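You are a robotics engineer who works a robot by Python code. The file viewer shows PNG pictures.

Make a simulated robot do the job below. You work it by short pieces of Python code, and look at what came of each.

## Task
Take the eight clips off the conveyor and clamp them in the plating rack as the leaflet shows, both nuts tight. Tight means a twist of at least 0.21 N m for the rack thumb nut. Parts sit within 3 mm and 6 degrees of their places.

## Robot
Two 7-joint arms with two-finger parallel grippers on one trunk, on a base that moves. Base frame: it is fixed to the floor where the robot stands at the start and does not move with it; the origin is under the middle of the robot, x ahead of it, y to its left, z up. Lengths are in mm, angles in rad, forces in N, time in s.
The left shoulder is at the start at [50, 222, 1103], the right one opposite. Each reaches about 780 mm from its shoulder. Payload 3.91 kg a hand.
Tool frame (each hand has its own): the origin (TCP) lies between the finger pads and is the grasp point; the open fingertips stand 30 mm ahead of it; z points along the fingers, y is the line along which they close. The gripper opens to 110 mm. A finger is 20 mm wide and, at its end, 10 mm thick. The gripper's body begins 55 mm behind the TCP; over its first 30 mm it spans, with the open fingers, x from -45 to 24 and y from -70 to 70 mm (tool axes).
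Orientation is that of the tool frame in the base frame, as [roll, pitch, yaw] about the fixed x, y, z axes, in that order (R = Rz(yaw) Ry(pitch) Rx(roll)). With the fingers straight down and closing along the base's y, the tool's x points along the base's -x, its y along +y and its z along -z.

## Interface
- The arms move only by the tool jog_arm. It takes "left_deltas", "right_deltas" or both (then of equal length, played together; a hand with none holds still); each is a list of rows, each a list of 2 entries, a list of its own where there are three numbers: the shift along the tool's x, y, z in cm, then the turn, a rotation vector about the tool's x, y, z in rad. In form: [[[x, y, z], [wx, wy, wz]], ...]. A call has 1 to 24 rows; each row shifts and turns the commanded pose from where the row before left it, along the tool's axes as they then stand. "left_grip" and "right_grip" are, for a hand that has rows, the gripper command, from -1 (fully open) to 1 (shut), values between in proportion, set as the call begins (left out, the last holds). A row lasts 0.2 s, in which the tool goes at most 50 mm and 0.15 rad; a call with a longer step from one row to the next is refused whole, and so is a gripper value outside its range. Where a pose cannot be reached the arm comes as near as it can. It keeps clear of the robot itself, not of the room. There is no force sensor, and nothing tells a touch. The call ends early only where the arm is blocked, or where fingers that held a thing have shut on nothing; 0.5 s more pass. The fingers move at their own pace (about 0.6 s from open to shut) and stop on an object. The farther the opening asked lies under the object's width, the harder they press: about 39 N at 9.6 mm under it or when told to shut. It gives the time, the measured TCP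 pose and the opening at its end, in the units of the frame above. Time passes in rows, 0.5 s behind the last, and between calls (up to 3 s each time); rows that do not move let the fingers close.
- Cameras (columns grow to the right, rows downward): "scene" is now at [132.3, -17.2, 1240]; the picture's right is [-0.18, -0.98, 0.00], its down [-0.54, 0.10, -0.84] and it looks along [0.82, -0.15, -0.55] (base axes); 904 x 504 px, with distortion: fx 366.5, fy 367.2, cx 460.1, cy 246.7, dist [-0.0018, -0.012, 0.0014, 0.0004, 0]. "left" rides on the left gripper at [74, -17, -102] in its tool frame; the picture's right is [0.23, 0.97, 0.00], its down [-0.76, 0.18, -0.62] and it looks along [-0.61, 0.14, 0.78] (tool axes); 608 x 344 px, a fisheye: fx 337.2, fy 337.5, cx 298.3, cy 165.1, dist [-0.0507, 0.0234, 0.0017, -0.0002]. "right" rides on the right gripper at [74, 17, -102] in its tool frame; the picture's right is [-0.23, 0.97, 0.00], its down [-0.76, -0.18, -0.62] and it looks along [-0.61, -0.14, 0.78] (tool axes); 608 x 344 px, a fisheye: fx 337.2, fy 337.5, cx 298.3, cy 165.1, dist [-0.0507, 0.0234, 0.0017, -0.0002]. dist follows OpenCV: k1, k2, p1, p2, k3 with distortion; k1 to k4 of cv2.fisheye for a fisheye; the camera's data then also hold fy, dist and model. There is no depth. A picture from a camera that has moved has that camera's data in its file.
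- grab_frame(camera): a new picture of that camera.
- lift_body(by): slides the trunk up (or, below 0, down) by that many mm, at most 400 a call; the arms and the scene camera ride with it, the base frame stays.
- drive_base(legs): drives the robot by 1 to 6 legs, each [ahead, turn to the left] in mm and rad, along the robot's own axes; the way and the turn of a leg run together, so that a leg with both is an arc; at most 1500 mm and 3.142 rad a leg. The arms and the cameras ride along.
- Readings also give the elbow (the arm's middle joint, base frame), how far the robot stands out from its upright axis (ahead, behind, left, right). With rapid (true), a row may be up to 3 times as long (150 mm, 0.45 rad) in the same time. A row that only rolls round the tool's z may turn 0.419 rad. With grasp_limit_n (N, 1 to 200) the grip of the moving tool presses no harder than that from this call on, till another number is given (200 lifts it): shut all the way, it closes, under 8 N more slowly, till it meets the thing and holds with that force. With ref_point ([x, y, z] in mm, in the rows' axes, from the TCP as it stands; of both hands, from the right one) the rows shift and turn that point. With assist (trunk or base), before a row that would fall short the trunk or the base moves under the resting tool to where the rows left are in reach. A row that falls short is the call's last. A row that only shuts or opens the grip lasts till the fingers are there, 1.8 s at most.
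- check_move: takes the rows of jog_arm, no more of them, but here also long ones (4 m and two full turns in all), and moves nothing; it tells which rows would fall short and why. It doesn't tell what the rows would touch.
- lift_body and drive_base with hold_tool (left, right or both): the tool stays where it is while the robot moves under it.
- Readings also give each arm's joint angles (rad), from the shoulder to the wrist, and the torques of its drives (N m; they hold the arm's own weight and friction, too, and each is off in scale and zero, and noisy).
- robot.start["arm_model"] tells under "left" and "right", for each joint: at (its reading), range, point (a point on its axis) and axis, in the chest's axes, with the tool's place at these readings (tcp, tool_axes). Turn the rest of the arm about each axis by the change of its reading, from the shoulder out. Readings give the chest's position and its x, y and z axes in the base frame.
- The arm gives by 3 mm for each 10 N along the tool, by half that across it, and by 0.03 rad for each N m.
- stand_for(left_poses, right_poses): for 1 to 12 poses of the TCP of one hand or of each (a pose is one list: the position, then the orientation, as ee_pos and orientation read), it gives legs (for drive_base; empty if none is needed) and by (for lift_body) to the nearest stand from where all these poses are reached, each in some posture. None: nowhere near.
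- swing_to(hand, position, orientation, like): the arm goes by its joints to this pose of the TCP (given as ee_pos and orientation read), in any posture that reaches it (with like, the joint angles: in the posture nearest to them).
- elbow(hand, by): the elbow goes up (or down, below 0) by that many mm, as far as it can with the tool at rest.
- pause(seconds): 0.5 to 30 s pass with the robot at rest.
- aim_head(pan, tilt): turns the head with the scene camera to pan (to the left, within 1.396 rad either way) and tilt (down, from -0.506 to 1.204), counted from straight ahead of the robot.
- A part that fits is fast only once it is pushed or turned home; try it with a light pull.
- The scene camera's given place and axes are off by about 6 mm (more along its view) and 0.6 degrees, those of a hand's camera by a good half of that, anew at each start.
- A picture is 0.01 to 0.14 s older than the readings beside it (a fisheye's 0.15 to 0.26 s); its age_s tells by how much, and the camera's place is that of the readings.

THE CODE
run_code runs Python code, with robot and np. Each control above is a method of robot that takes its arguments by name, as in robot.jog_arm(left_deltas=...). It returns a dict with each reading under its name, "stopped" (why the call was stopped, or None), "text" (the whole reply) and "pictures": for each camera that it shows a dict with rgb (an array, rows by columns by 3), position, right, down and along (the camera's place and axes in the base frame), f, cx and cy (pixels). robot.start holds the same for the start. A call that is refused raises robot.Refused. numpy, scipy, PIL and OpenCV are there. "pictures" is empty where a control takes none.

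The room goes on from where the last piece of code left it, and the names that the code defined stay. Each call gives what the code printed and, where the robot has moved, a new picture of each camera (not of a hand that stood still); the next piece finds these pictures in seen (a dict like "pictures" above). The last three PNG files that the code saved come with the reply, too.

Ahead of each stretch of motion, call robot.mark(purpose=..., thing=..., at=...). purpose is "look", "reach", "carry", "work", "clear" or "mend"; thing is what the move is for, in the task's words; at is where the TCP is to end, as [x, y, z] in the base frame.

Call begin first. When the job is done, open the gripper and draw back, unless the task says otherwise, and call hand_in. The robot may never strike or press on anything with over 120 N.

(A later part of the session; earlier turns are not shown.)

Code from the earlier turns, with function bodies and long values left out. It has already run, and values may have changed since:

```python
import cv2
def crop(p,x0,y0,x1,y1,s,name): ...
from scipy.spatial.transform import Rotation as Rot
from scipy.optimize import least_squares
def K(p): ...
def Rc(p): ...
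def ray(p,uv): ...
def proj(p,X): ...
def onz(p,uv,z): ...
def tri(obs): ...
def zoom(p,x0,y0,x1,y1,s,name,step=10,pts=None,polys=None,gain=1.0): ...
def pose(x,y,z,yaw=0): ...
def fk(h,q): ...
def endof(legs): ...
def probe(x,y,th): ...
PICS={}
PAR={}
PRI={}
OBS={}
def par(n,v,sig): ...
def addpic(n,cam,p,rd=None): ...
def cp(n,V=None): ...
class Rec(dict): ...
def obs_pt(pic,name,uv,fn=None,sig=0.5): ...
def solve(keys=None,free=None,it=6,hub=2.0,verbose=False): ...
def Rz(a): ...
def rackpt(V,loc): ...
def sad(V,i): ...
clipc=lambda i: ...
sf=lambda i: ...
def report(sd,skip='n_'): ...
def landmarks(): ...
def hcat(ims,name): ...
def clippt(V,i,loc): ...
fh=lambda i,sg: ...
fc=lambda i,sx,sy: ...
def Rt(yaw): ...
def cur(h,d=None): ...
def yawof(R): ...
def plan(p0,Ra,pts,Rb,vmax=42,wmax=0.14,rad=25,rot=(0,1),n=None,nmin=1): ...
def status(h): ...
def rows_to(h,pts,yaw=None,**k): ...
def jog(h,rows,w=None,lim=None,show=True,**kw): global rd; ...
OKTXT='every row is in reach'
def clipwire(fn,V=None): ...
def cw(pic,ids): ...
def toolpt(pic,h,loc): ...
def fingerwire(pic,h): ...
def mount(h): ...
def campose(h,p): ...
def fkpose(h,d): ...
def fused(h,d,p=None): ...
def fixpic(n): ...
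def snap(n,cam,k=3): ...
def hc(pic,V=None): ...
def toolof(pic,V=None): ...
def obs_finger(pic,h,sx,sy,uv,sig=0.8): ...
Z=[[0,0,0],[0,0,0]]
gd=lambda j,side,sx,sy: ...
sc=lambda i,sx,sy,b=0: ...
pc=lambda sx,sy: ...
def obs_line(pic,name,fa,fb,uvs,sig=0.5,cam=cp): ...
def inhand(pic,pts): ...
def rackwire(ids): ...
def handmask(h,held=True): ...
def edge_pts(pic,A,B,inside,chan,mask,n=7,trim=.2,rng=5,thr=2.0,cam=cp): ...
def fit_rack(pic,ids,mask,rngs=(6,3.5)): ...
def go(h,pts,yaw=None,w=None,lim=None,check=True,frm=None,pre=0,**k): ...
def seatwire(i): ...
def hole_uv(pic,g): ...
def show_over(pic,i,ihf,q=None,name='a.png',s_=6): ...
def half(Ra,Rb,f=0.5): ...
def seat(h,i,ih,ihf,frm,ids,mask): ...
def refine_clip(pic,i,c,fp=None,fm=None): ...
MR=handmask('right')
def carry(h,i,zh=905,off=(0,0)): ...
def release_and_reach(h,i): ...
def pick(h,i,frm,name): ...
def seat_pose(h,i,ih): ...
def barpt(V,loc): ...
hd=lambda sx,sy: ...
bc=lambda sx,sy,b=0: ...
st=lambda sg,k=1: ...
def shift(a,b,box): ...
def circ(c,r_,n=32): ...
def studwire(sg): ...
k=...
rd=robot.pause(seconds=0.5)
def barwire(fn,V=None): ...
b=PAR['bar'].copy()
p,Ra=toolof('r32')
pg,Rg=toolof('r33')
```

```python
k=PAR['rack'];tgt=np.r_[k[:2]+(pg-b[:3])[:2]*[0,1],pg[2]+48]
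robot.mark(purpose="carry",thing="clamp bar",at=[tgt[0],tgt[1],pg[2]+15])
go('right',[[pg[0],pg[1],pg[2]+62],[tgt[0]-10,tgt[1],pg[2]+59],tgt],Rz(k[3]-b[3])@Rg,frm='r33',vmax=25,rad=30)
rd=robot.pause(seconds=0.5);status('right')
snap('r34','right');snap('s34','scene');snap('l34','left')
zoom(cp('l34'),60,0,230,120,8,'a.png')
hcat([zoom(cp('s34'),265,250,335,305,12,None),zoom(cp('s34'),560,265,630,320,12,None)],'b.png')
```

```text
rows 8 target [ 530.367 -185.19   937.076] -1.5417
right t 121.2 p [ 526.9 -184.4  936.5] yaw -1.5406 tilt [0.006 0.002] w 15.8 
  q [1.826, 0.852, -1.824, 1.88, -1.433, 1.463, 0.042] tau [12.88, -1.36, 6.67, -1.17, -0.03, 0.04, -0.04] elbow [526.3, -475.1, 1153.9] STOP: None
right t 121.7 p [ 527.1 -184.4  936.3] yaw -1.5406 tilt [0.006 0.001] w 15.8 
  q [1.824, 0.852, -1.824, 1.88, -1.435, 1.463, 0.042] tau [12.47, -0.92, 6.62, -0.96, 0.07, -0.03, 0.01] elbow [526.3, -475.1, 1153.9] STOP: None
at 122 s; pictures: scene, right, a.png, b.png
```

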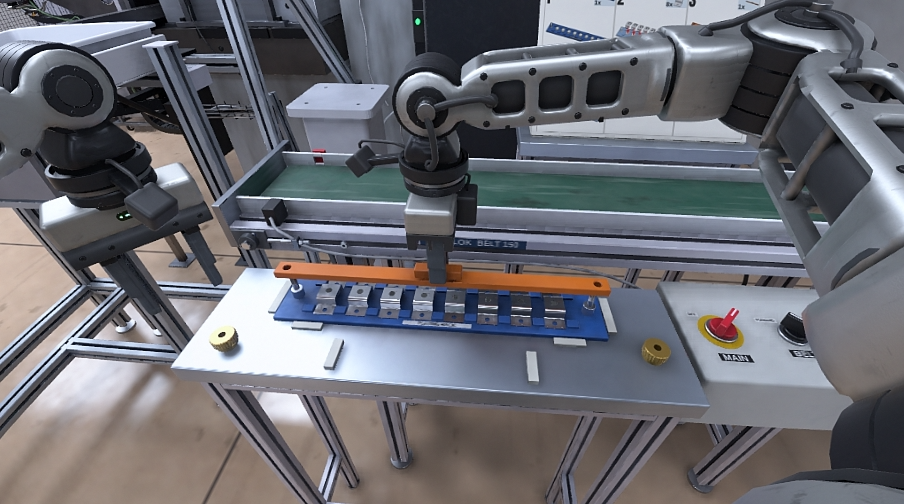

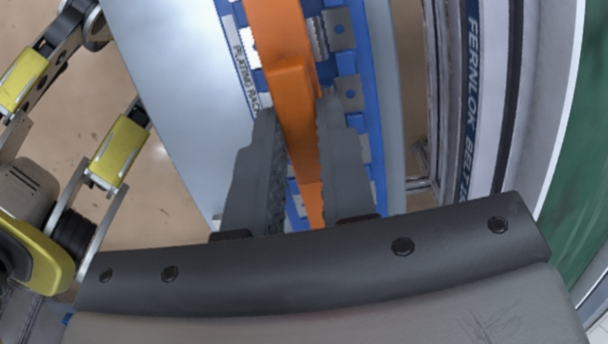

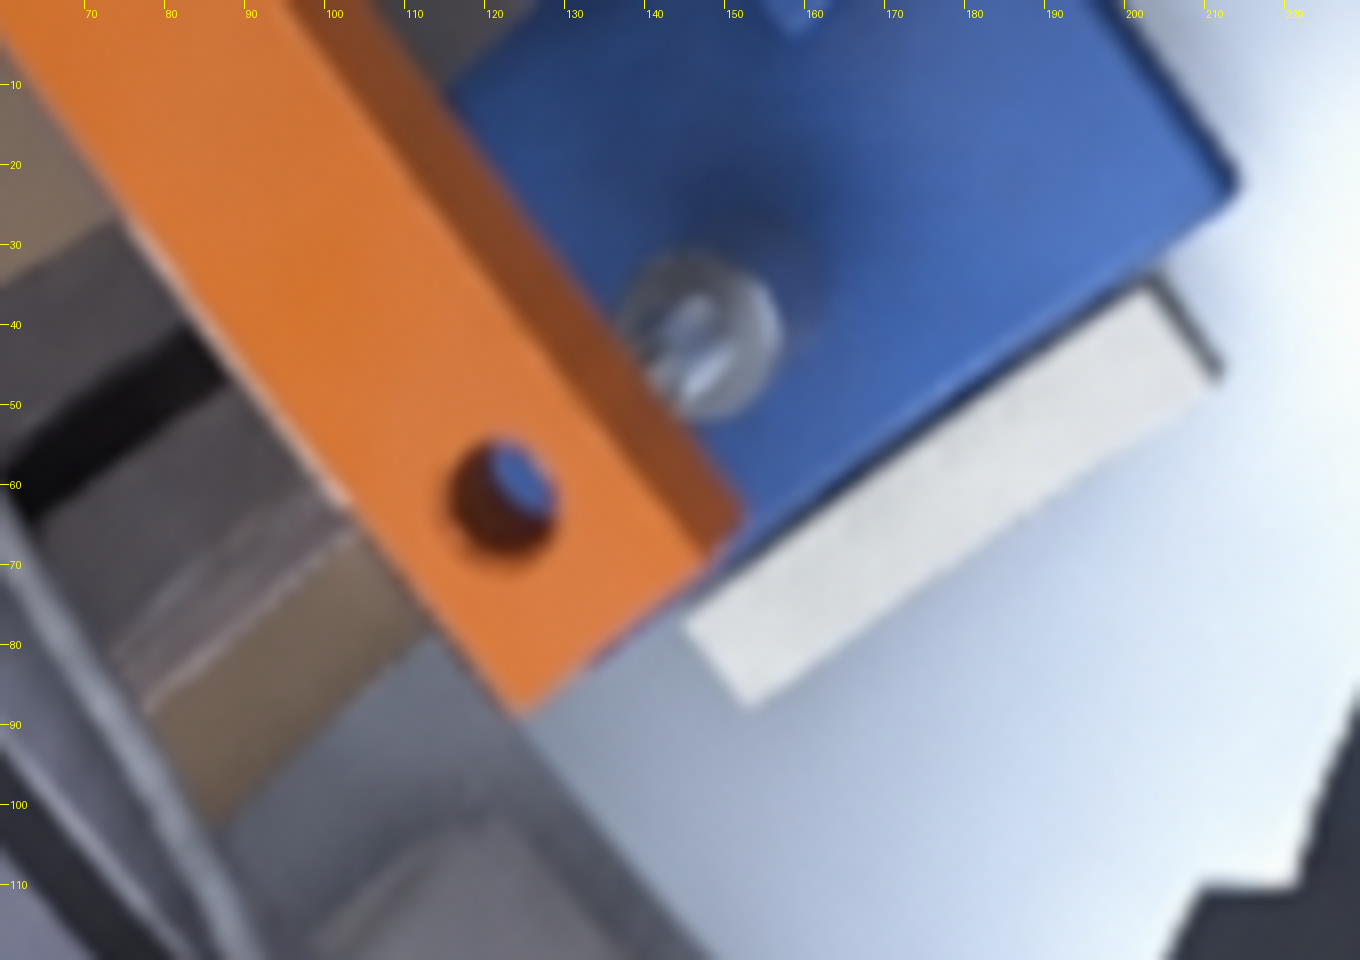

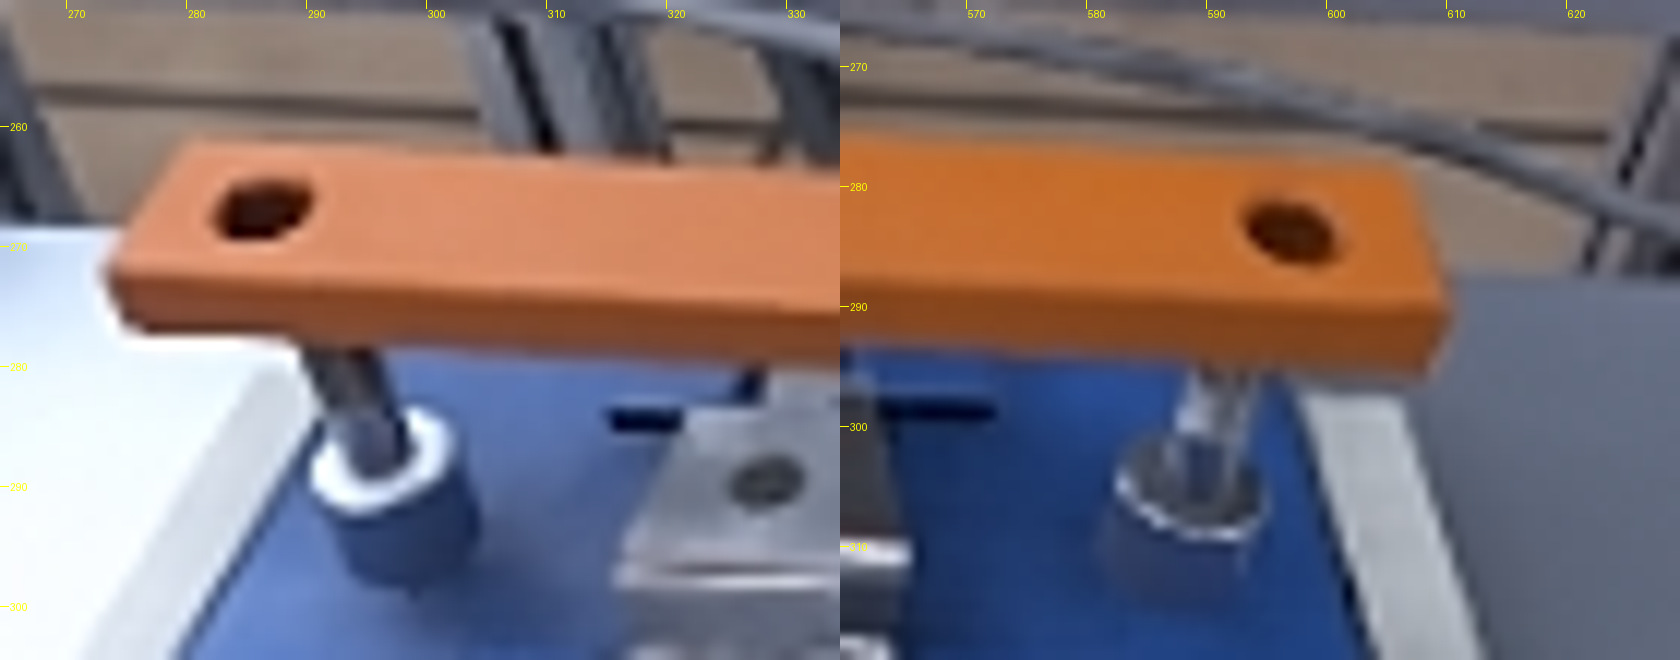

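```python
def blob(pic,g,rad,kind='orange'):
    a=PICS[pic][1]['rgb'].astype(float);g=np.array(g,float)
    ch=a[...,0] if kind!='orange2' else a[...,0]-a[...,2]
    for it in range(3):
        yy,xx=np.mgrid[int(g[1]-rad-2):int(g[1]+rad+4),int(g[0]-rad-2):int(g[0]+rad+4)];v=ch[yy,xx];rr=np.hypot(xx-g[0],yy-g[1])
        up=cv2.resize(v,None,fx=8,fy=8,interpolation=cv2.INTER_CUBIC);hi=np.median(v[(rr>rad-1.5)&(rr<rad+.5)]);lo=np.percentile(v[rr<rad*.6],20 if kind!='orange2' else 80)
        m=(up<(hi+lo)/2).astype(np.uint8);n_,lab=cv2.connectedComponents(m)
        j=lab[int((g[1]-yy[0,0]+.5)*8),int((g[0]-xx[0,0]+.5)*8)];Y,X=np.nonzero(lab==j)
        g=np.array([(X.mean()+.5)/8-.5+xx[0,0],(Y.mean()+.5)/8-.5+yy[0,0]])
    return g
for pic in ('s31','s32','s34'):
    PRI['n_'+pic]=(np.zeros(6),np.array([.5,.5,.5,.0013,.0013,.0013]))
    a_,b_=blob(pic,(222,334.5),5.5),blob(pic,(656.5,347),5.5);print(a_,b_);obs_pt(pic,'nutL',a_,sig=.2);obs_pt(pic,'nutR',b_,sig=.2)
for pic in ('s31','s32'):
    a_,b_=blob(pic,(267.3,342),6,'orange2'),blob(pic,(602.7,364.5),6);print(a_,b_);obs_pt(pic,'holeL',a_,sig=.4);obs_pt(pic,'holeR',b_,sig=.25)
obs_pt('s34','st12',(296.2,287.7),st(1,2),.3);obs_pt('s34','st-12',(588.6,305.2),st(-1,2),.3)
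for pic in ('l34','l31','r33','r34'): PRI['n_'+pic]=(np.zeros(6),np.array([.45,.45,.45,.0012,.0012,.0012]))
obs_pt('l34','st12',(147,41.4),st(1,2),.35);obs_pt('l34','nutL',blob('l34',(294,51.5),9),sig=.3);obs_pt('l34','pc-11',(212,25.7),pc(-1,1),.8)
obs_pt('l31','nutL',blob('l31',(294,51.5),9),sig=.3);obs_pt('l31','st12',(147,41.5),st(1,2),.5);obs_pt('l31','st11',(131,55.6),st(1,1),.5)
MB=np.zeros_like(MR);MB[205:]=1;MB[100:,:330]=1;MB[150:,:380]=1
fit_rack('r34',[],MB)
sd=solve(it=2)
for n in ('bar','bd','stud','rack','nutL','nutR'): print(n,PAR[n],sd[n])
pg,Rg=toolof('r33');b=PAR['bar']
bh_t=Rg.T@(b[:3]+[-1.5,0,0]-pg);bh_R=Rg.T@Rz(b[3]);print(bh_t)
def barfit(sp,lp,rp,uvL,uvR,uvl,extra=()):
    T_,R_=toolof(rp);c0=T_+R_@bh_t;Rb=R_@bh_R;ho=PAR['bd'][3]
    def P_(x,loc): return c0+x[:3]+Rot.from_rotvec(x[3:]).as_matrix()@Rb@np.array(loc,float)
    def res(x):
        r_=[(proj(cp(sp),P_(x,[0,ho,0]))-uvL)/.25,(proj(cp(sp),P_(x,[0,-ho,0]))-uvR)/.25,(proj(cp(lp),P_(x,[0,ho,0]))-uvl)/.4,x/[.5,.6,.6,.002,.01,.002]]
        return np.concatenate(r_)
    o=least_squares(res,np.zeros(6));eL=P_(o.x,[0,ho,0])-st(1)(PAR);eR=P_(o.x,[0,-ho,0])-st(-1)(PAR)
    print('x',o.x*[1,1,1,1e3,1e3,1e3],'res',np.round(o.fun,1));print('hole-stud L',eL,'R',eR);return eL,eR
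uvL,uvR,uvl=blob('s34',(286.4,266.9),5),blob('s34',(597,283.7),5),blob('l34',(122,62.5),11,'orange2');print(uvL,uvR,uvl)
eL,eR=barfit('s34','l34','r34',uvL,uvR,uvl)
```

```text
[221.958 334.251] [656.771 347.307]
[221.299 334.071] [657.122 347.004]
[221.44  334.193] [657.094 347.238]
[267.037 342.77 ] [602.673 365.052]
[266.734 342.391] [603.123 364.829]
r34 pts 21 rms 0.22 n [-0.151 -0.181  0.16  -0.     0.    -0.   ]
bar [ 442.738 -187.042  855.471    0.027] [0.243 0.238 0.559 0.001]
bd [ 10.588 214.046   9.699 200.296   7.583  29.611  13.269] [0.147 0.444 0.639 0.221 0.208 0.189 0.324]
stud [200.003  29.029   3.131] [0.207 0.369 0.343]
rack [ 530.429 -184.529  856.108    0.026   43.997] [0.184 0.183 0.535 0.001 0.044]
nutL [442.526  75.455 856.108] [0.297 0.314 0.661]
nutR [ 479.345 -456.823  856.097] [0.454 0.439 0.668]
[ 0.778 -0.119 33.605]
[286.407 267.107] [597.058 283.957] [122.752  61.652]
x [ 0.162 -0.244 -0.362 -0.511 -0.33   1.098] res [-0.3  0.   0.8  0.2  0.2  0.6  0.3 -0.4 -0.6 -0.3 -0.   0.5]
hole-stud L [-3.401 -0.161 16.716] R [-2.98  -0.734 16.976]
at 122 s; pictures: none, as the robot has not moved
```

```python
def nudge(h,d,dyaw=0,n=1,**k):
    p,R=fused(h,rd);v=R.T@np.array(d,float)/10/n
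    return jog(h,[[v.tolist(),[0,0,-dyaw/n]]]*n,**k)
def barlook(t,gl):
    global rd
    rd=robot.pause(seconds=0.5)
    sp,lp,rp=snap(f's{t}','scene'),snap(f'l{t}','left'),snap(f'r{t}','right')
    PRI['n_'+sp]=(np.zeros(6),np.array([.5,.5,.5,.0013,.0013,.0013]));PRI['n_'+lp]=(np.zeros(6),np.array([.45,.45,.45,.0012,.0012,.0012]))
    obs_pt(sp,'nutL',blob(sp,(222,334.5),5.5),sig=.2);obs_pt(sp,'nutR',blob(sp,(657,347),5.5),sig=.2)
    for sg,box in ((1,(290,300,360,325)),(-1,(520,312,612,342))): obs_pt(sp,f'st{sg}2',proj(cp('s34'),st(sg,2)(PAR))+shift('s34',sp,box),st(sg,2),.2)
    obs_pt(lp,'nutL',blob(lp,(294,51.5),9),sig=.3);obs_pt(lp,'st12',proj(cp('l34'),st(1,2)(PAR))+shift('l34',lp,(175,10,225,70)),st(1,2),.3)
    solve([k for k in OBS if k[0] in (sp,lp)],free={'n_'+sp,'n_'+lp},it=3);fit_rack(rp,[],MB)
    T_,R_=toolof(rp);H=[T_+R_@(bh_t+bh_R@[0,sg*200.2,0]) for sg in (1,-1)]
    uvL,uvR,uvl=blob(sp,proj(cp(sp),H[0]),5),blob(sp,proj(cp(sp),H[1]),5),blob(lp,proj(cp(lp),H[0]),11,'orange2');print(uvL,uvR,uvl)
    hcat([zoom(cp(lp),90,20,180,100,7,None,pts=[uvl]),zoom(cp(sp),270,255,315,300,12,None,pts=[uvL]),zoom(cp(sp),572,272,617,317,12,None,pts=[uvR])],'a.png')
    return barfit(sp,lp,rp,uvL,uvR,uvl)
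nudge('right',[2.9,0.3,-4.3],n=2)
eL,eR=barlook(35,None)
```

```text
right t 122.4 p [ 531.2 -184.5  930.2] yaw -1.5406 tilt [0.006 0.001] w 15.8 
  q [1.813, 0.848, -1.827, 1.862, -1.442, 1.456, 0.03] tau [12.44, -0.43, 6.6, -0.61, -0.03, -0.13, -0.05] elbow [525.0, -470.4, 1150.9] STOP: None
r35 pts 16 rms 0.18 n [ 0.003 -0.149  0.105 -0.     0.    -0.   ]
[288.238 267.536] [594.922 284.172] [122.521  63.503]
x [ 0.237 -0.094  0.094  0.18   0.128  0.519] res [-0.   0.2  0.5  0.2  0.3  0.5  0.5 -0.2  0.2  0.1  0.   0.3]
hole-stud L [ 0.599  0.653 12.184] R [ 1.357  0.089 12.221]
at 123 s; pictures: scene, right, a.png
```

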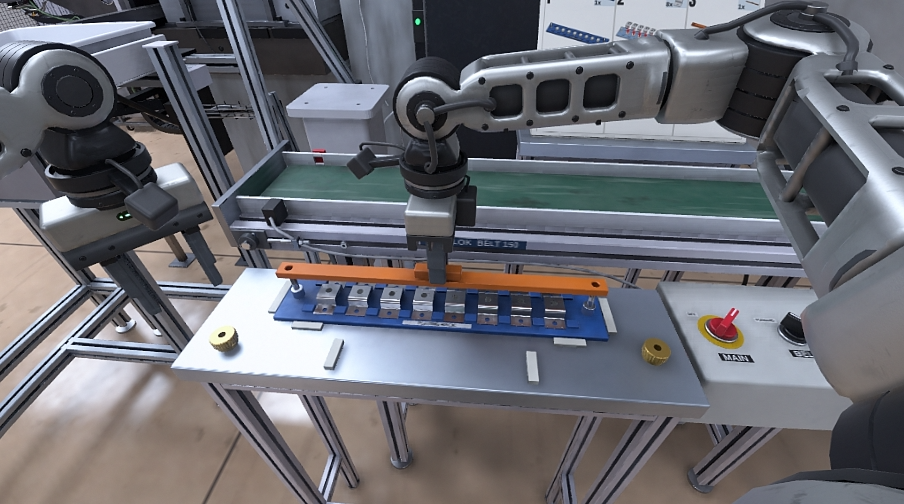

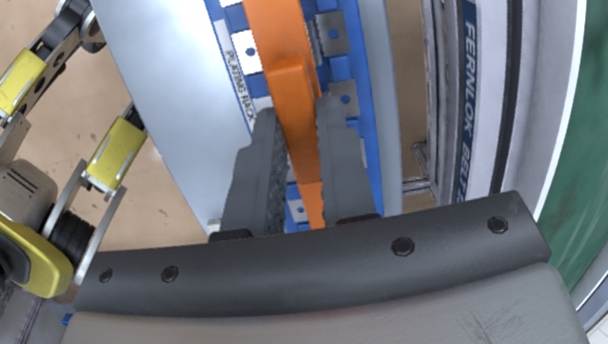

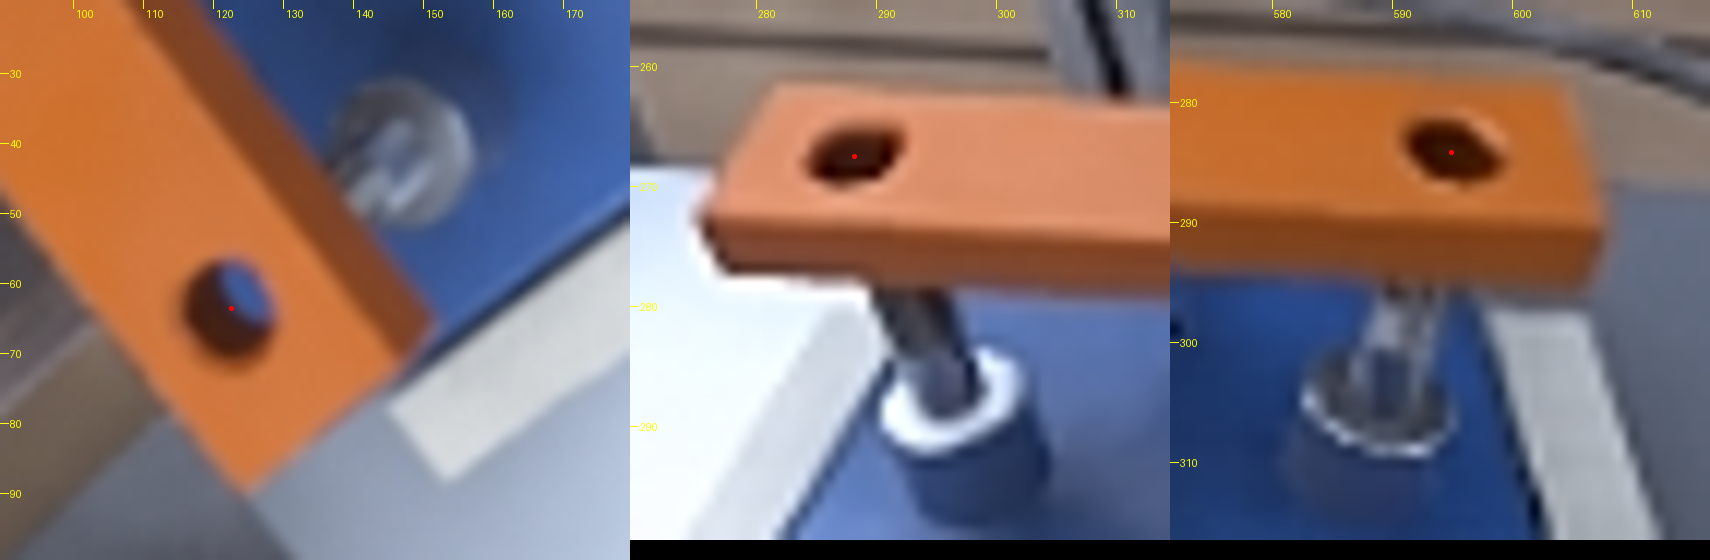

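```python
def steps(h,ds,**k):
    p,R=fused(h,rd)
    return jog(h,[[(R.T@np.array(d,float)/10).tolist(),[0,0,0]] for d in ds],**k)
steps('right',[[-1.1,-0.45,-0.8],[0,0,-3],[0,0,-3.5]])
eL,eR=barlook(36,None)
```

```text
right t 123.8 p [ 529.2 -185.7  925.7] yaw -1.5406 tilt [0.006 0.002] w 15.8 
  q [1.801, 0.852, -1.834, 1.871, -1.454, 1.442, 0.033] tau [12.75, -0.63, 6.71, -0.6, 0.01, -0.09, 0.05] elbow [527.3, -477.3, 1149.9] STOP: None
r36 pts 18 rms 0.26 n [ 0.41  -0.325  0.144 -0.    -0.    -0.   ]
[290.049 271.521] [594.668 288.284] [126.624  57.601]
x [ 0.257  0.304 -0.153  0.079  0.056  1.169] res [ 0.1 -0.2  1.1  0.2  0.6  0.5  0.5  0.5 -0.3  0.   0.   0.6]
hole-stud L [-0.245 -0.388  6.024] R [ 0.241 -0.96   6.043]
at 124 s; pictures: scene, right, a.png
```

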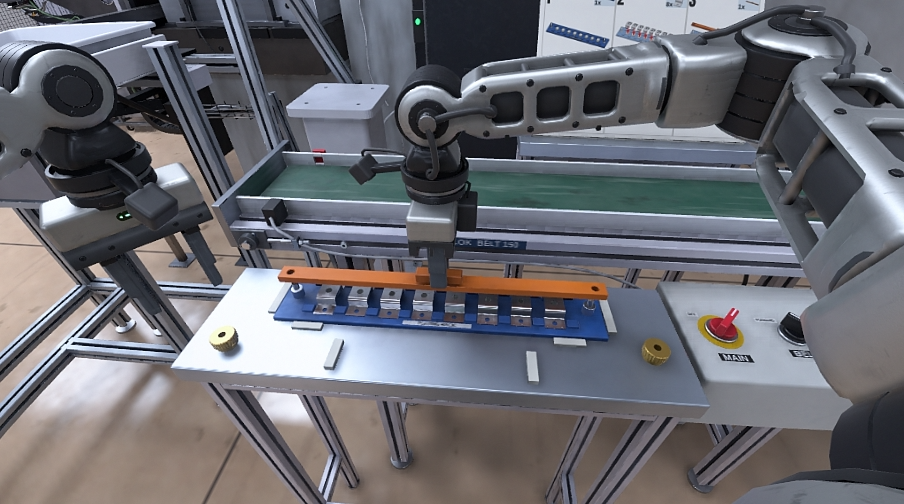

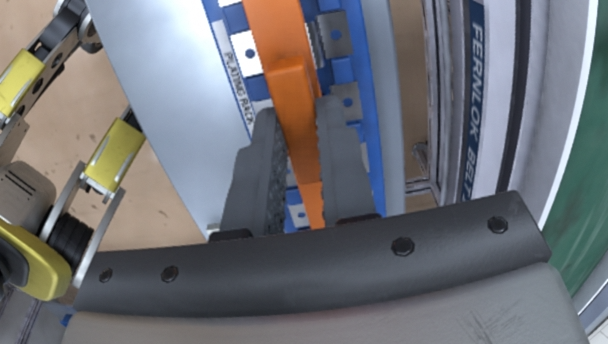

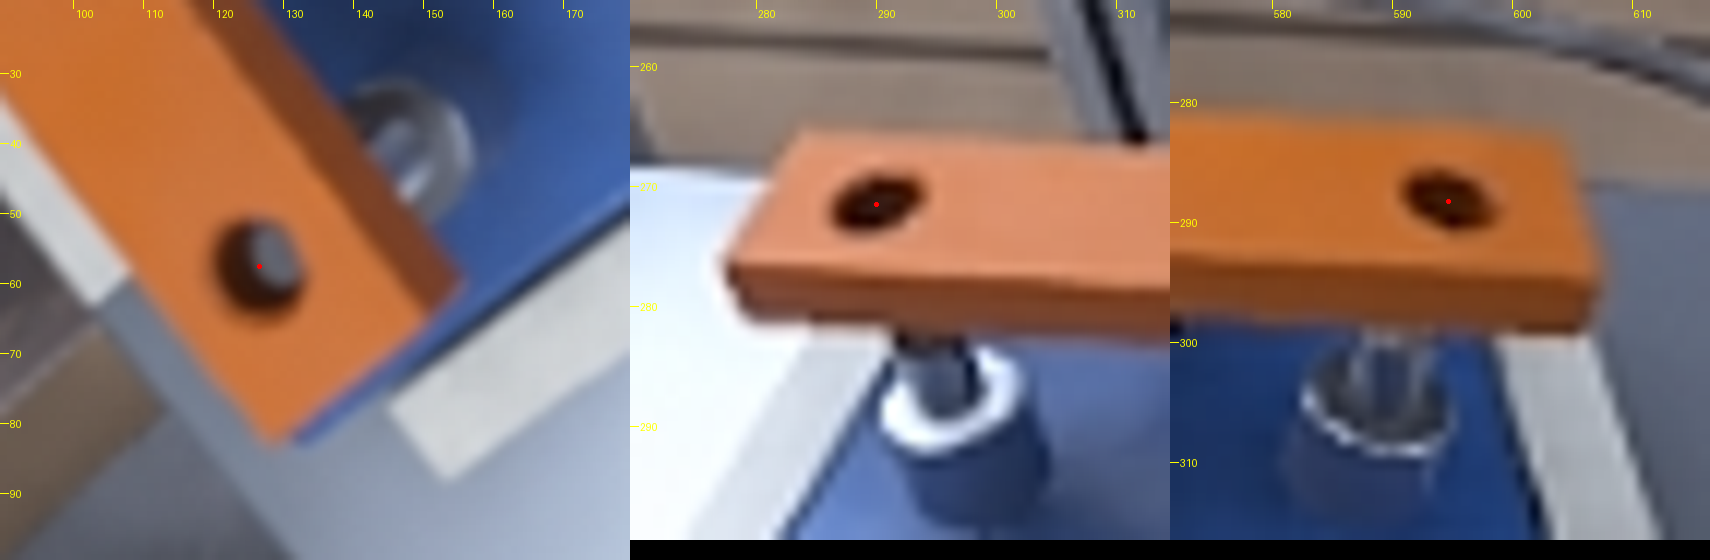

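```python
z0=fused('right',rd)[0][2]
steps('right',[[0,0.2,-4],[0,0.1,-5]])
z1=fused('right',rd)[0][2];print(z0,z1)
assert z0-z1>7 and abs(rd['right_joint torques'][5])<0.7
steps('right',[[0,0,-5],[0,0,-4.5],[0,0,-3.5]])
snap('s37','scene');snap('l37','left');snap('r37','right');T_,R_=toolof('r37');print(T_,T_+R_@bh_t)
zoom(cp('s37'),265,265,625,345,5,'a.png',gain=1.1);zoom(cp('l37'),90,0,220,100,7,'b.png')
```

```text
right t 125.2 p [ 531.6 -185.4  916.3] yaw -1.5406 tilt [0.006 0.001] w 15.8 
  q [1.784, 0.848, -1.84, 1.864, -1.47, 1.428, 0.033] tau [12.99, -0.43, 6.82, -0.59, -0.05, -0.19, 0.01] elbow [527.6, -469.2, 1145.4] STOP: None
925.4893590813556 916.344795140993
right t 126.1 p [ 530.  -185.2  903.8] yaw -1.5406 tilt [0.006 0.001] w 15.8 
  q [1.758, 0.846, -1.85, 1.866, -1.494, 1.403, 0.038] tau [12.11, -0.76, 6.22, -0.81, -0.09, -0.25, 0.03] elbow [529.2, -469.4, 1141.3] STOP: None
[ 530.225 -185.599  904.335] [ 530.215 -184.824  870.73 ]
at 126 s; pictures: scene, right, a.png, b.png
```

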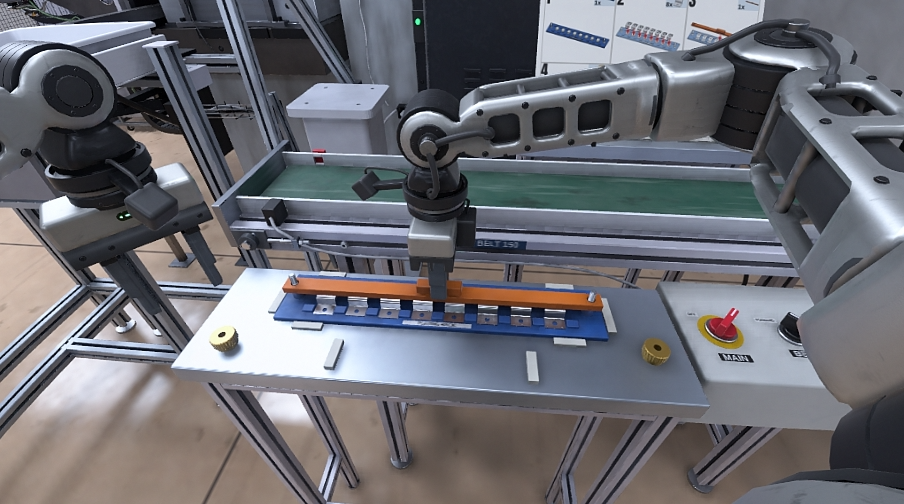

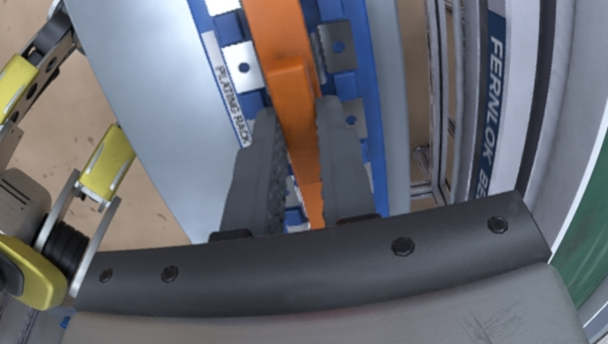

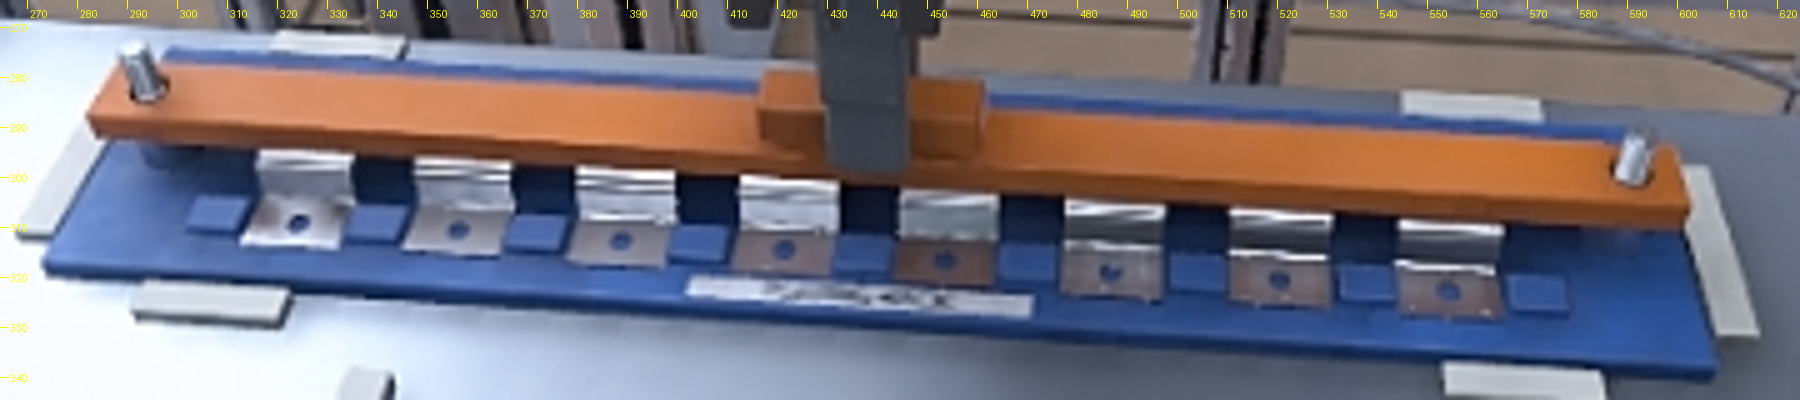

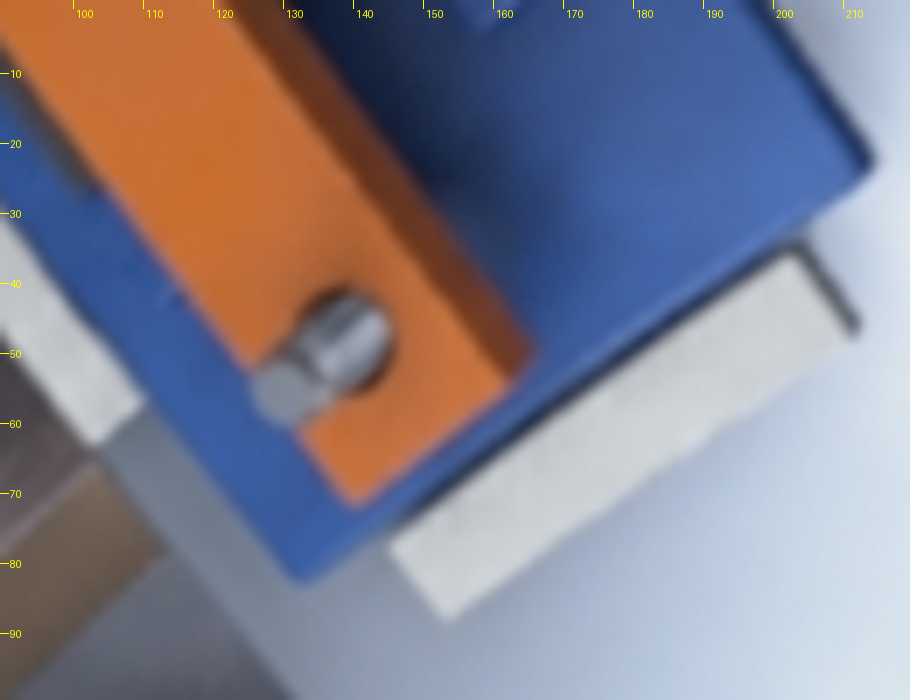

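```python
def jog2(L,Rr,w=None,lim=None,show=True,check=True):
    global rd
    a=dict(left_deltas=L,right_deltas=Rr)
    if check:
        c=robot.check_move(**a)
        if c['text']!=OKTXT: raise RuntimeError(c['text'])
    if w is not None: a['left_grip']=a['right_grip']=float(1-w/55)
    if lim is not None: a['grasp_limit_n']=lim
    rd=robot.jog_arm(**a)
    if show: status('left');status('right')
def plan2(A,B):
    n=max(len(plan(*A[0],A[1],A[2],**A[3])),len(plan(*B[0],B[1],B[2],**B[3])))
    return plan(*A[0],A[1],A[2],**A[3],n=n),plan(*B[0],B[1],B[2],**B[3],n=n)
robot.mark(purpose="clear",thing="clamp bar",at=rd['right_ee_pos'])
jog('right',[[[0,0,0.08],[0,0,0]],Z],w=46)
p,R=fused('right',rd);nl,nr=PAR['nutL'].copy(),PAR['nutR'].copy()
robot.mark(purpose="reach",thing="thumb nuts",at=[nr[0],nr[1],875])
L_,R_=plan2((toolof('l36'),[[nl[0],nl[1],900]],Rt(1.7),dict(wmax=.148)),((p,R),[[p[0],p[1],955],[nr[0],nr[1],950],[nr[0],nr[1],900]],Rt(-0.1),dict(rad=40,rot=(.1,1),wmax=.148)))
jog2(L_,R_,w=46)
rd=robot.pause(seconds=0.5)
snap('l38','left');snap('r38','right');snap('s38','scene')
hcat([zoom(cp(n),220,30,390,170,5,None,polys=[proj(cp(n),circ(c,r_)) for r_ in (4,14.5)]) for n,c in (('l38',nl),('r38',nr))],'a.png')
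zoom(cp('s38'),265,265,625,345,5,'b.png',gain=1.1)
```

```text
right t 126.9 p [ 530.6 -184.6  902.5] yaw -1.5406 tilt [0.006 0.001] w 45.6 
  q [1.756, 0.846, -1.852, 1.866, -1.497, 1.401, 0.038] tau [11.56, -0.45, 5.83, -0.4, 0.09, -0.05, -0.01] elbow [529.2, -469.4, 1141.3] STOP: None
left t 129.8 p [444.1  74.8 899.8] yaw 1.7056 tilt [0.    0.001] w 46.0 
  q [1.395, 0.262, -1.347, 1.26, 1.353, -1.686, 2.032] tau [14.2, 0.21, 5.9, 1.07, 0.02, -0.07, -0.06] elbow [165.7, 148.6, 1059.1] STOP: None
right t 129.8 p [ 481.8 -456.7  899.9] yaw -0.0966 tilt [-0.007  0.002] w 45.6 
  q [1.855, 1.951, -1.868, 2.403, -1.658, 1.628, -1.936] tau [1.76, -2.22, 4.91, 0.6, 0.18, 0.08, 0.06] elbow [337.1, -705.4, 1075.1] STOP: None
at 130 s; pictures: scene, right, left, a.png, b.png
```

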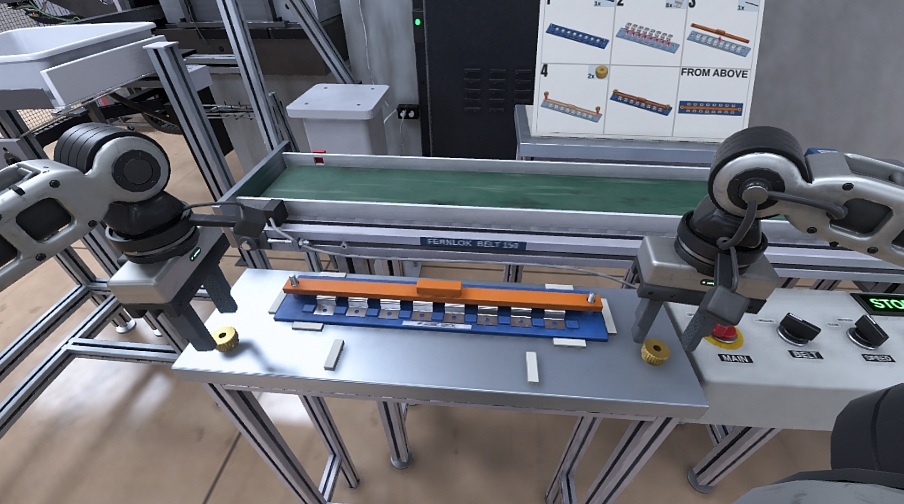

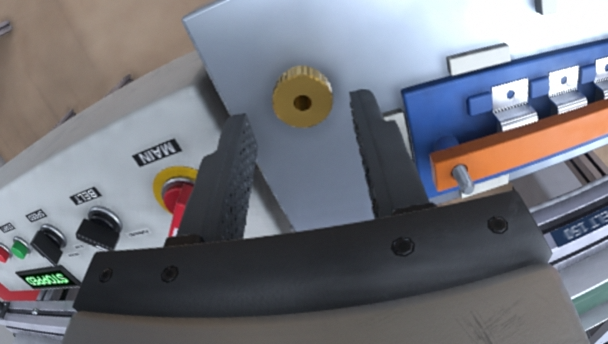

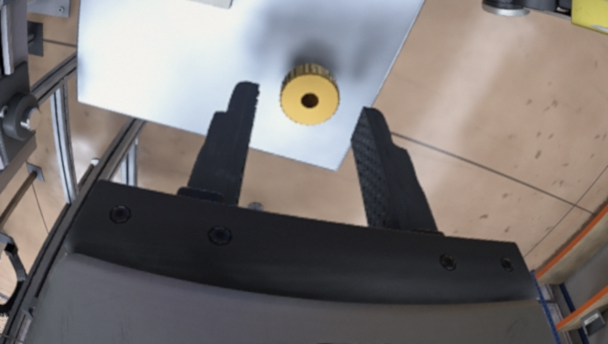

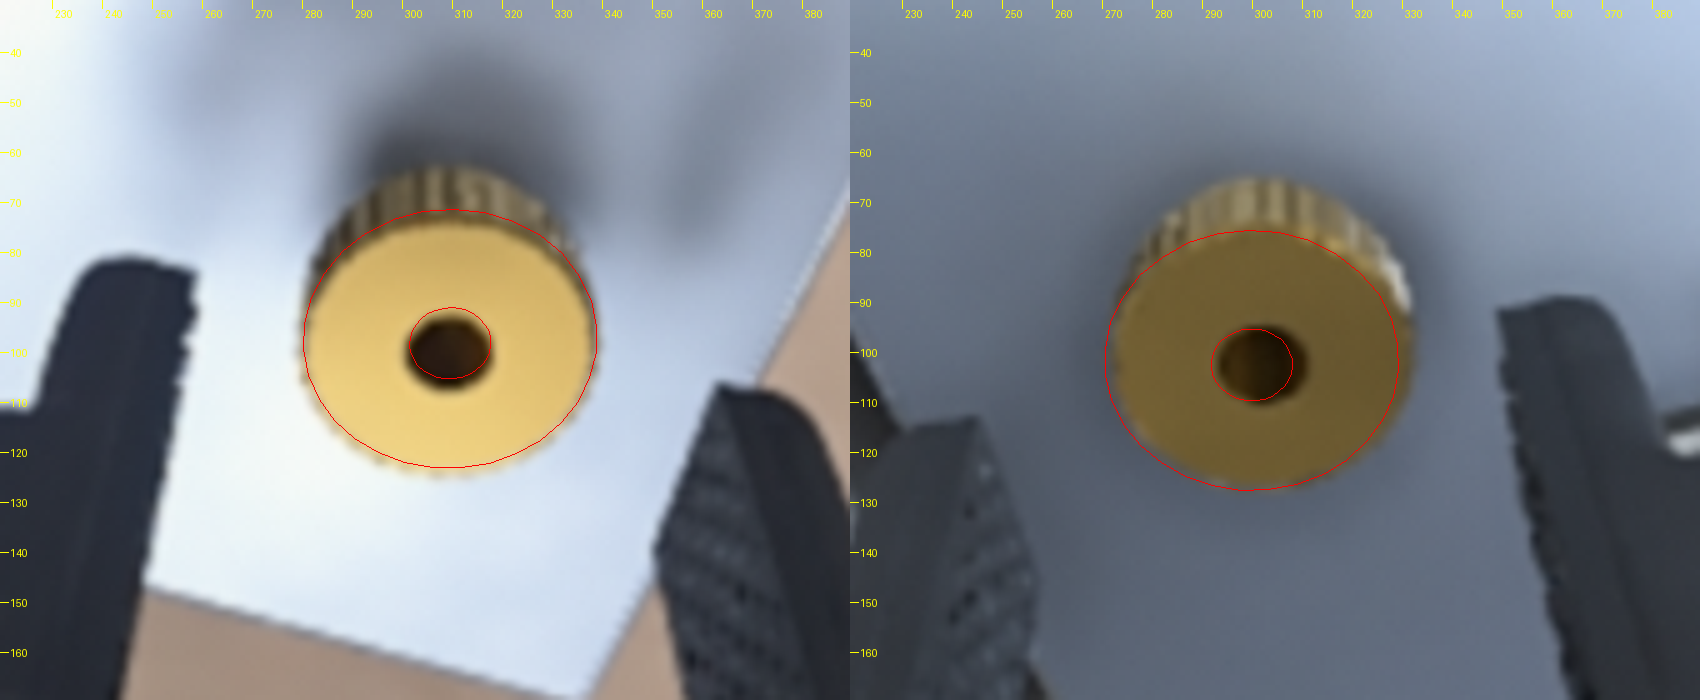

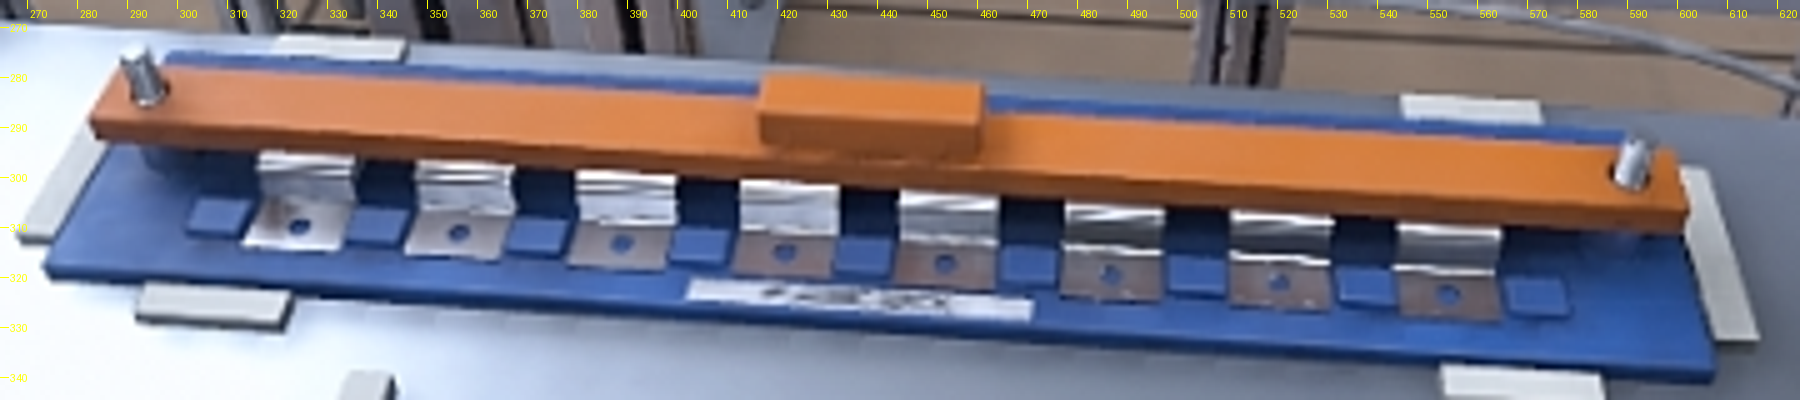

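```python
for pic in ('l38','r38'): PRI['n_'+pic]=(np.zeros(6),np.array([.45,.45,.45,.0012,.0012,.0012]))
ul,ur=hole_uv('l38',(309.5,100)),hole_uv('r38',(302,102.5))
obs_pt('l38','nutL',ul,sig=.3);obs_pt('r38','nutR',ur,sig=.3)
sd=solve(it=2)
for n in ('stud','rack','nutL','nutR','m_left','m_right'): print(n,PAR[n],sd[n])
nl,nr=PAR['nutL'].copy(),PAR['nutR'].copy()
for hh in (14,16,18,20): print(hh,proj(cp('l38'),circ(nl-[0,0,hh],15,200))[:,1].min(),proj(cp('r38'),circ(nr-[0,0,hh],15,200))[:,1].min())
(pl,Rl),(pr,Rr_)=toolof('l38'),toolof('r38');print(pl-nl,pr-nr)
robot.mark(purpose="reach",thing="thumb nuts",at=[nr[0],nr[1],nr[2]+19])
L_,R_=plan2(((pl,Rl),[nl+[0,0,19]+.2*(pl-nl)*[1,1,0]],half(Rl,Rt(yawof(Rl))),dict(vmax=12)),((pr,Rr_),[nr+[0,0,19.5]+.2*(pr-nr)*[1,1,0]],half(Rr_,Rt(yawof(Rr_))),dict(vmax=12)))
jog2(L_,R_)
snap('l39','left');snap('r39','right')
def nut_in_hand(pic,ztop,g=None):
    h=PICS[pic][0];T_,R_=toolof(pic);z=T_[2]-ztop
    uv=hole_uv(pic,proj(hc(pic),np.array([0,0,z])) if g is None else g);X=onz(hc(pic),uv,z);print(h,'nut in tool',X);return X
nut_in_hand('l39',nl[2]);nut_in_hand('r39',nr[2])
```

```text
hole [309.383 100.222] [14.6 17.3]
hole [302.019 102.504] [15.5 18. ]
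stud [199.883  28.985   3.184] [0.167 0.36  0.27 ]
rack [ 530.353 -184.367  856.347    0.026   43.98 ] [0.164 0.156 0.515 0.001 0.041]
nutL [442.338  75.5   856.442] [0.218 0.247 0.586]
nutR [ 479.184 -456.434  856.441] [0.354 0.334 0.599]
m_left [-4.376  0.138 -1.812  0.006 -0.001 -0.002] [0.276 0.378 0.439 0.002 0.001 0.001]
m_right [-1.039 -1.389 -2.168 -0.005  0.001  0.006] [0.299 0.373 0.457 0.001 0.001 0.001]
14 61.70327147007376 64.17717488956356
16 60.31997748289923 62.83311198567574
18 58.96637891136669 61.5180290707967
20 57.64157715569348 60.23104219873443
[ 1.424 -0.255 43.513] [ 1.529 -0.944 44.204]
left t 131.3 p [442.5  75.  875.2] yaw 1.7016 tilt [0.    0.003] w 46.0 
  q [1.372, 0.267, -1.391, 1.257, 1.347, -1.63, 2.026] tau [14.87, -0.46, 5.94, 1.16, 0.0, -0.02, -0.03] elbow [162.9, 148.4, 1053.5] STOP: None
right t 131.3 p [ 480.4 -456.2  875.6] yaw -0.0996 tilt [0.002 0.001] w 45.6 
  q [1.808, 1.948, -1.936, 2.405, -1.735, 1.538, -1.922] tau [1.83, -1.72, 4.49, 1.06, 0.04, -0.1, 0.0] elbow [335.2, -707.2, 1075.1] STOP: None
hole [309.067 127.103] [16.7 19.6]
left nut in tool [-0.521  0.546 18.507]
hole [300.982 133.48 ] [16.9 20.2]
right nut in tool [-0.322 -0.213 18.89 ]
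at 131 s; pictures: scene, right, left
```

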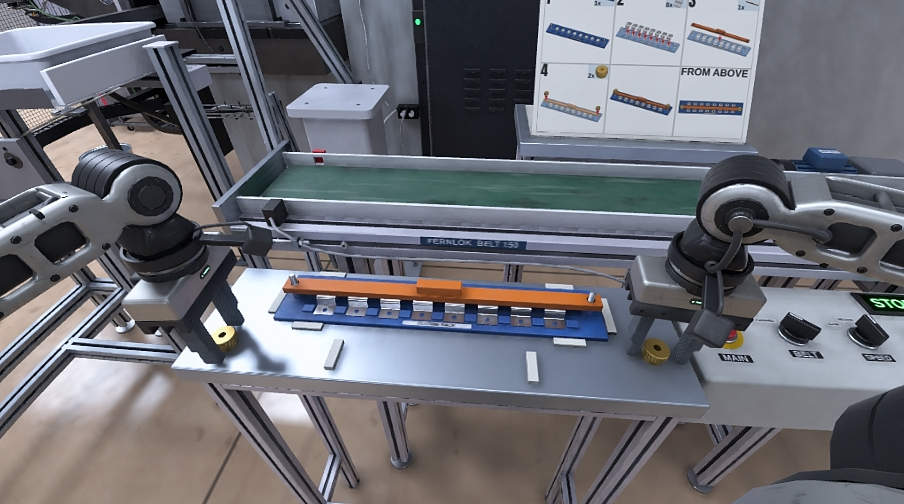

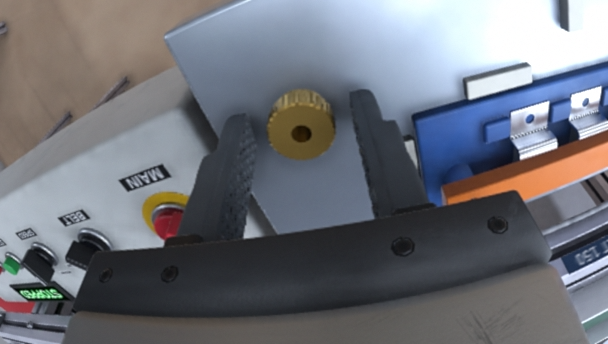

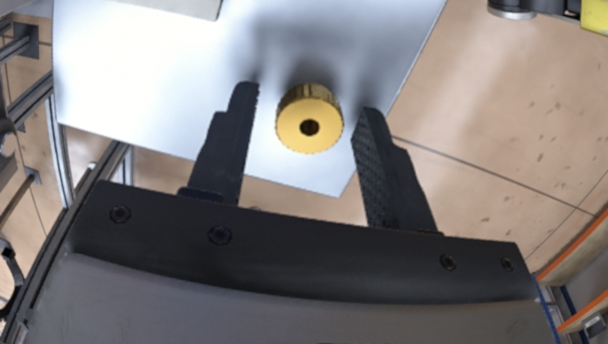

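```python
jog2([Z],[Z],w=0,lim=20,check=False)
assert 27<rd['left_width']<31 and 27<rd['right_width']<31
snap('l40','left');snap('r40','right')
NH={'left':nut_in_hand('l40',nl[2]),'right':nut_in_hand('r40',nr[2])}
sl_,sr_=st(1)(PAR),st(-1)(PAR);print(sl_,sr_)
(pl,Rl),(pr,Rr_)=toolof('l40'),toolof('r40')
RL,RR=Rt(2.6),Rt(0.95)
tl=sl_+[0,0,23]-RL@NH['left'];tr=sr_+[0,0,23]-RR@NH['right']
robot.mark(purpose="carry",thing="thumb nuts",at=(tr-[0,0,8]).tolist())
L_,R_=plan2(((pl,Rl),[[pl[0],pl[1],945],[tl[0],tl[1],942],tl],RL,dict(vmax=28,rad=30,rot=(.1,1),wmax=.148)),((pr,Rr_),[[pr[0],pr[1],945],[tr[0],tr[1],942],tr],RR,dict(vmax=28,rad=30,rot=(.1,1),wmax=.148)))
jog2(L_,R_)
rd=robot.pause(seconds=0.5)
snap('l41','left');snap('r41','right');snap('s41','scene')
for n,h,s_ in (('l41','left',sl_),('r41','right',sr_)): T_,R2=toolof(n);print(h,T_+R2@NH[h]-s_)
def endwire(sg): return [circ(st(sg,1)(PAR),4),np.array([rackpt(PAR,[a*PAR['rk'][7],sg*b,-PAR['rk'][2]]) for a,b in ((1,160),(1,190),(1,220),(0,220),(-1,220),(-1,190),(-1,160))])]+rackwire([1 if sg>0 else 8])[1:]
zoom(cp('l41'),170,0,450,220,6,'a.png',polys=[proj(cp('l41'),o) for o in endwire(1)]);zoom(cp('r41'),170,0,450,220,6,'b.png',polys=[proj(cp('r41'),o) for o in endwire(-1)])
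hcat([zoom(cp('s41'),255,240,325,305,12,None,gain=1.2),zoom(cp('s41'),560,255,630,320,12,None,gain=1.2)],'c.png')
```

```text
left t 132.6 p [442.5  74.9 875.1] yaw 1.7016 tilt [0.    0.003] w 28.6 
  q [1.372, 0.267, -1.389, 1.258, 1.347, -1.63, 2.028] tau [14.19, -0.08, 5.91, 0.93, -0.02, 0.06, -0.03] elbow [164.1, 150.0, 1051.5] STOP: None
right t 132.6 p [ 480.4 -456.   875.3] yaw -0.0996 tilt [0.002 0.001] w 28.9 
  q [1.808, 1.948, -1.937, 2.407, -1.737, 1.536, -1.922] tau [1.73, -2.58, 4.35, 0.92, 0.11, 0.01, 0.0] elbow [335.2, -707.2, 1075.1] STOP: None
hole [307.839 126.658] [16.7 19.7]
left nut in tool [-0.475 -0.006 18.595]
hole [300.975 133.514] [17.  20.1]
right nut in tool [-0.171 -0.183 18.626]
[525.119  15.448 885.332] [ 535.586 -384.181  885.332]
left t 135.1 p [524.7  16.1 926.6] yaw 2.5946 tilt [ 0.002 -0.002] w 28.6 
  q [1.497, -0.14, -1.333, 0.73, 1.34, -1.677, 2.8] tau [14.85, -0.01, 4.42, 0.71, -0.07, 0.07, 0.03] elbow [238.2, 54.0, 1090.7] STOP: None
right t 135.1 p [ 537.9 -385.   927.2] yaw 0.9516 tilt [ 0.002 -0.005] w 28.9 
  q [1.803, 1.566, -1.768, 2.187, -1.552, 1.6, -2.829] tau [5.32, -1.76, 5.13, -0.28, 0.02, -0.09, 0.03] elbow [430.3, -653.5, 1107.4] STOP: None
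left [-0.669  0.615 23.468]
right [ 2.461 -1.069 22.496]
at 136 s; pictures: scene, right, left, a.png, b.png, c.png
```

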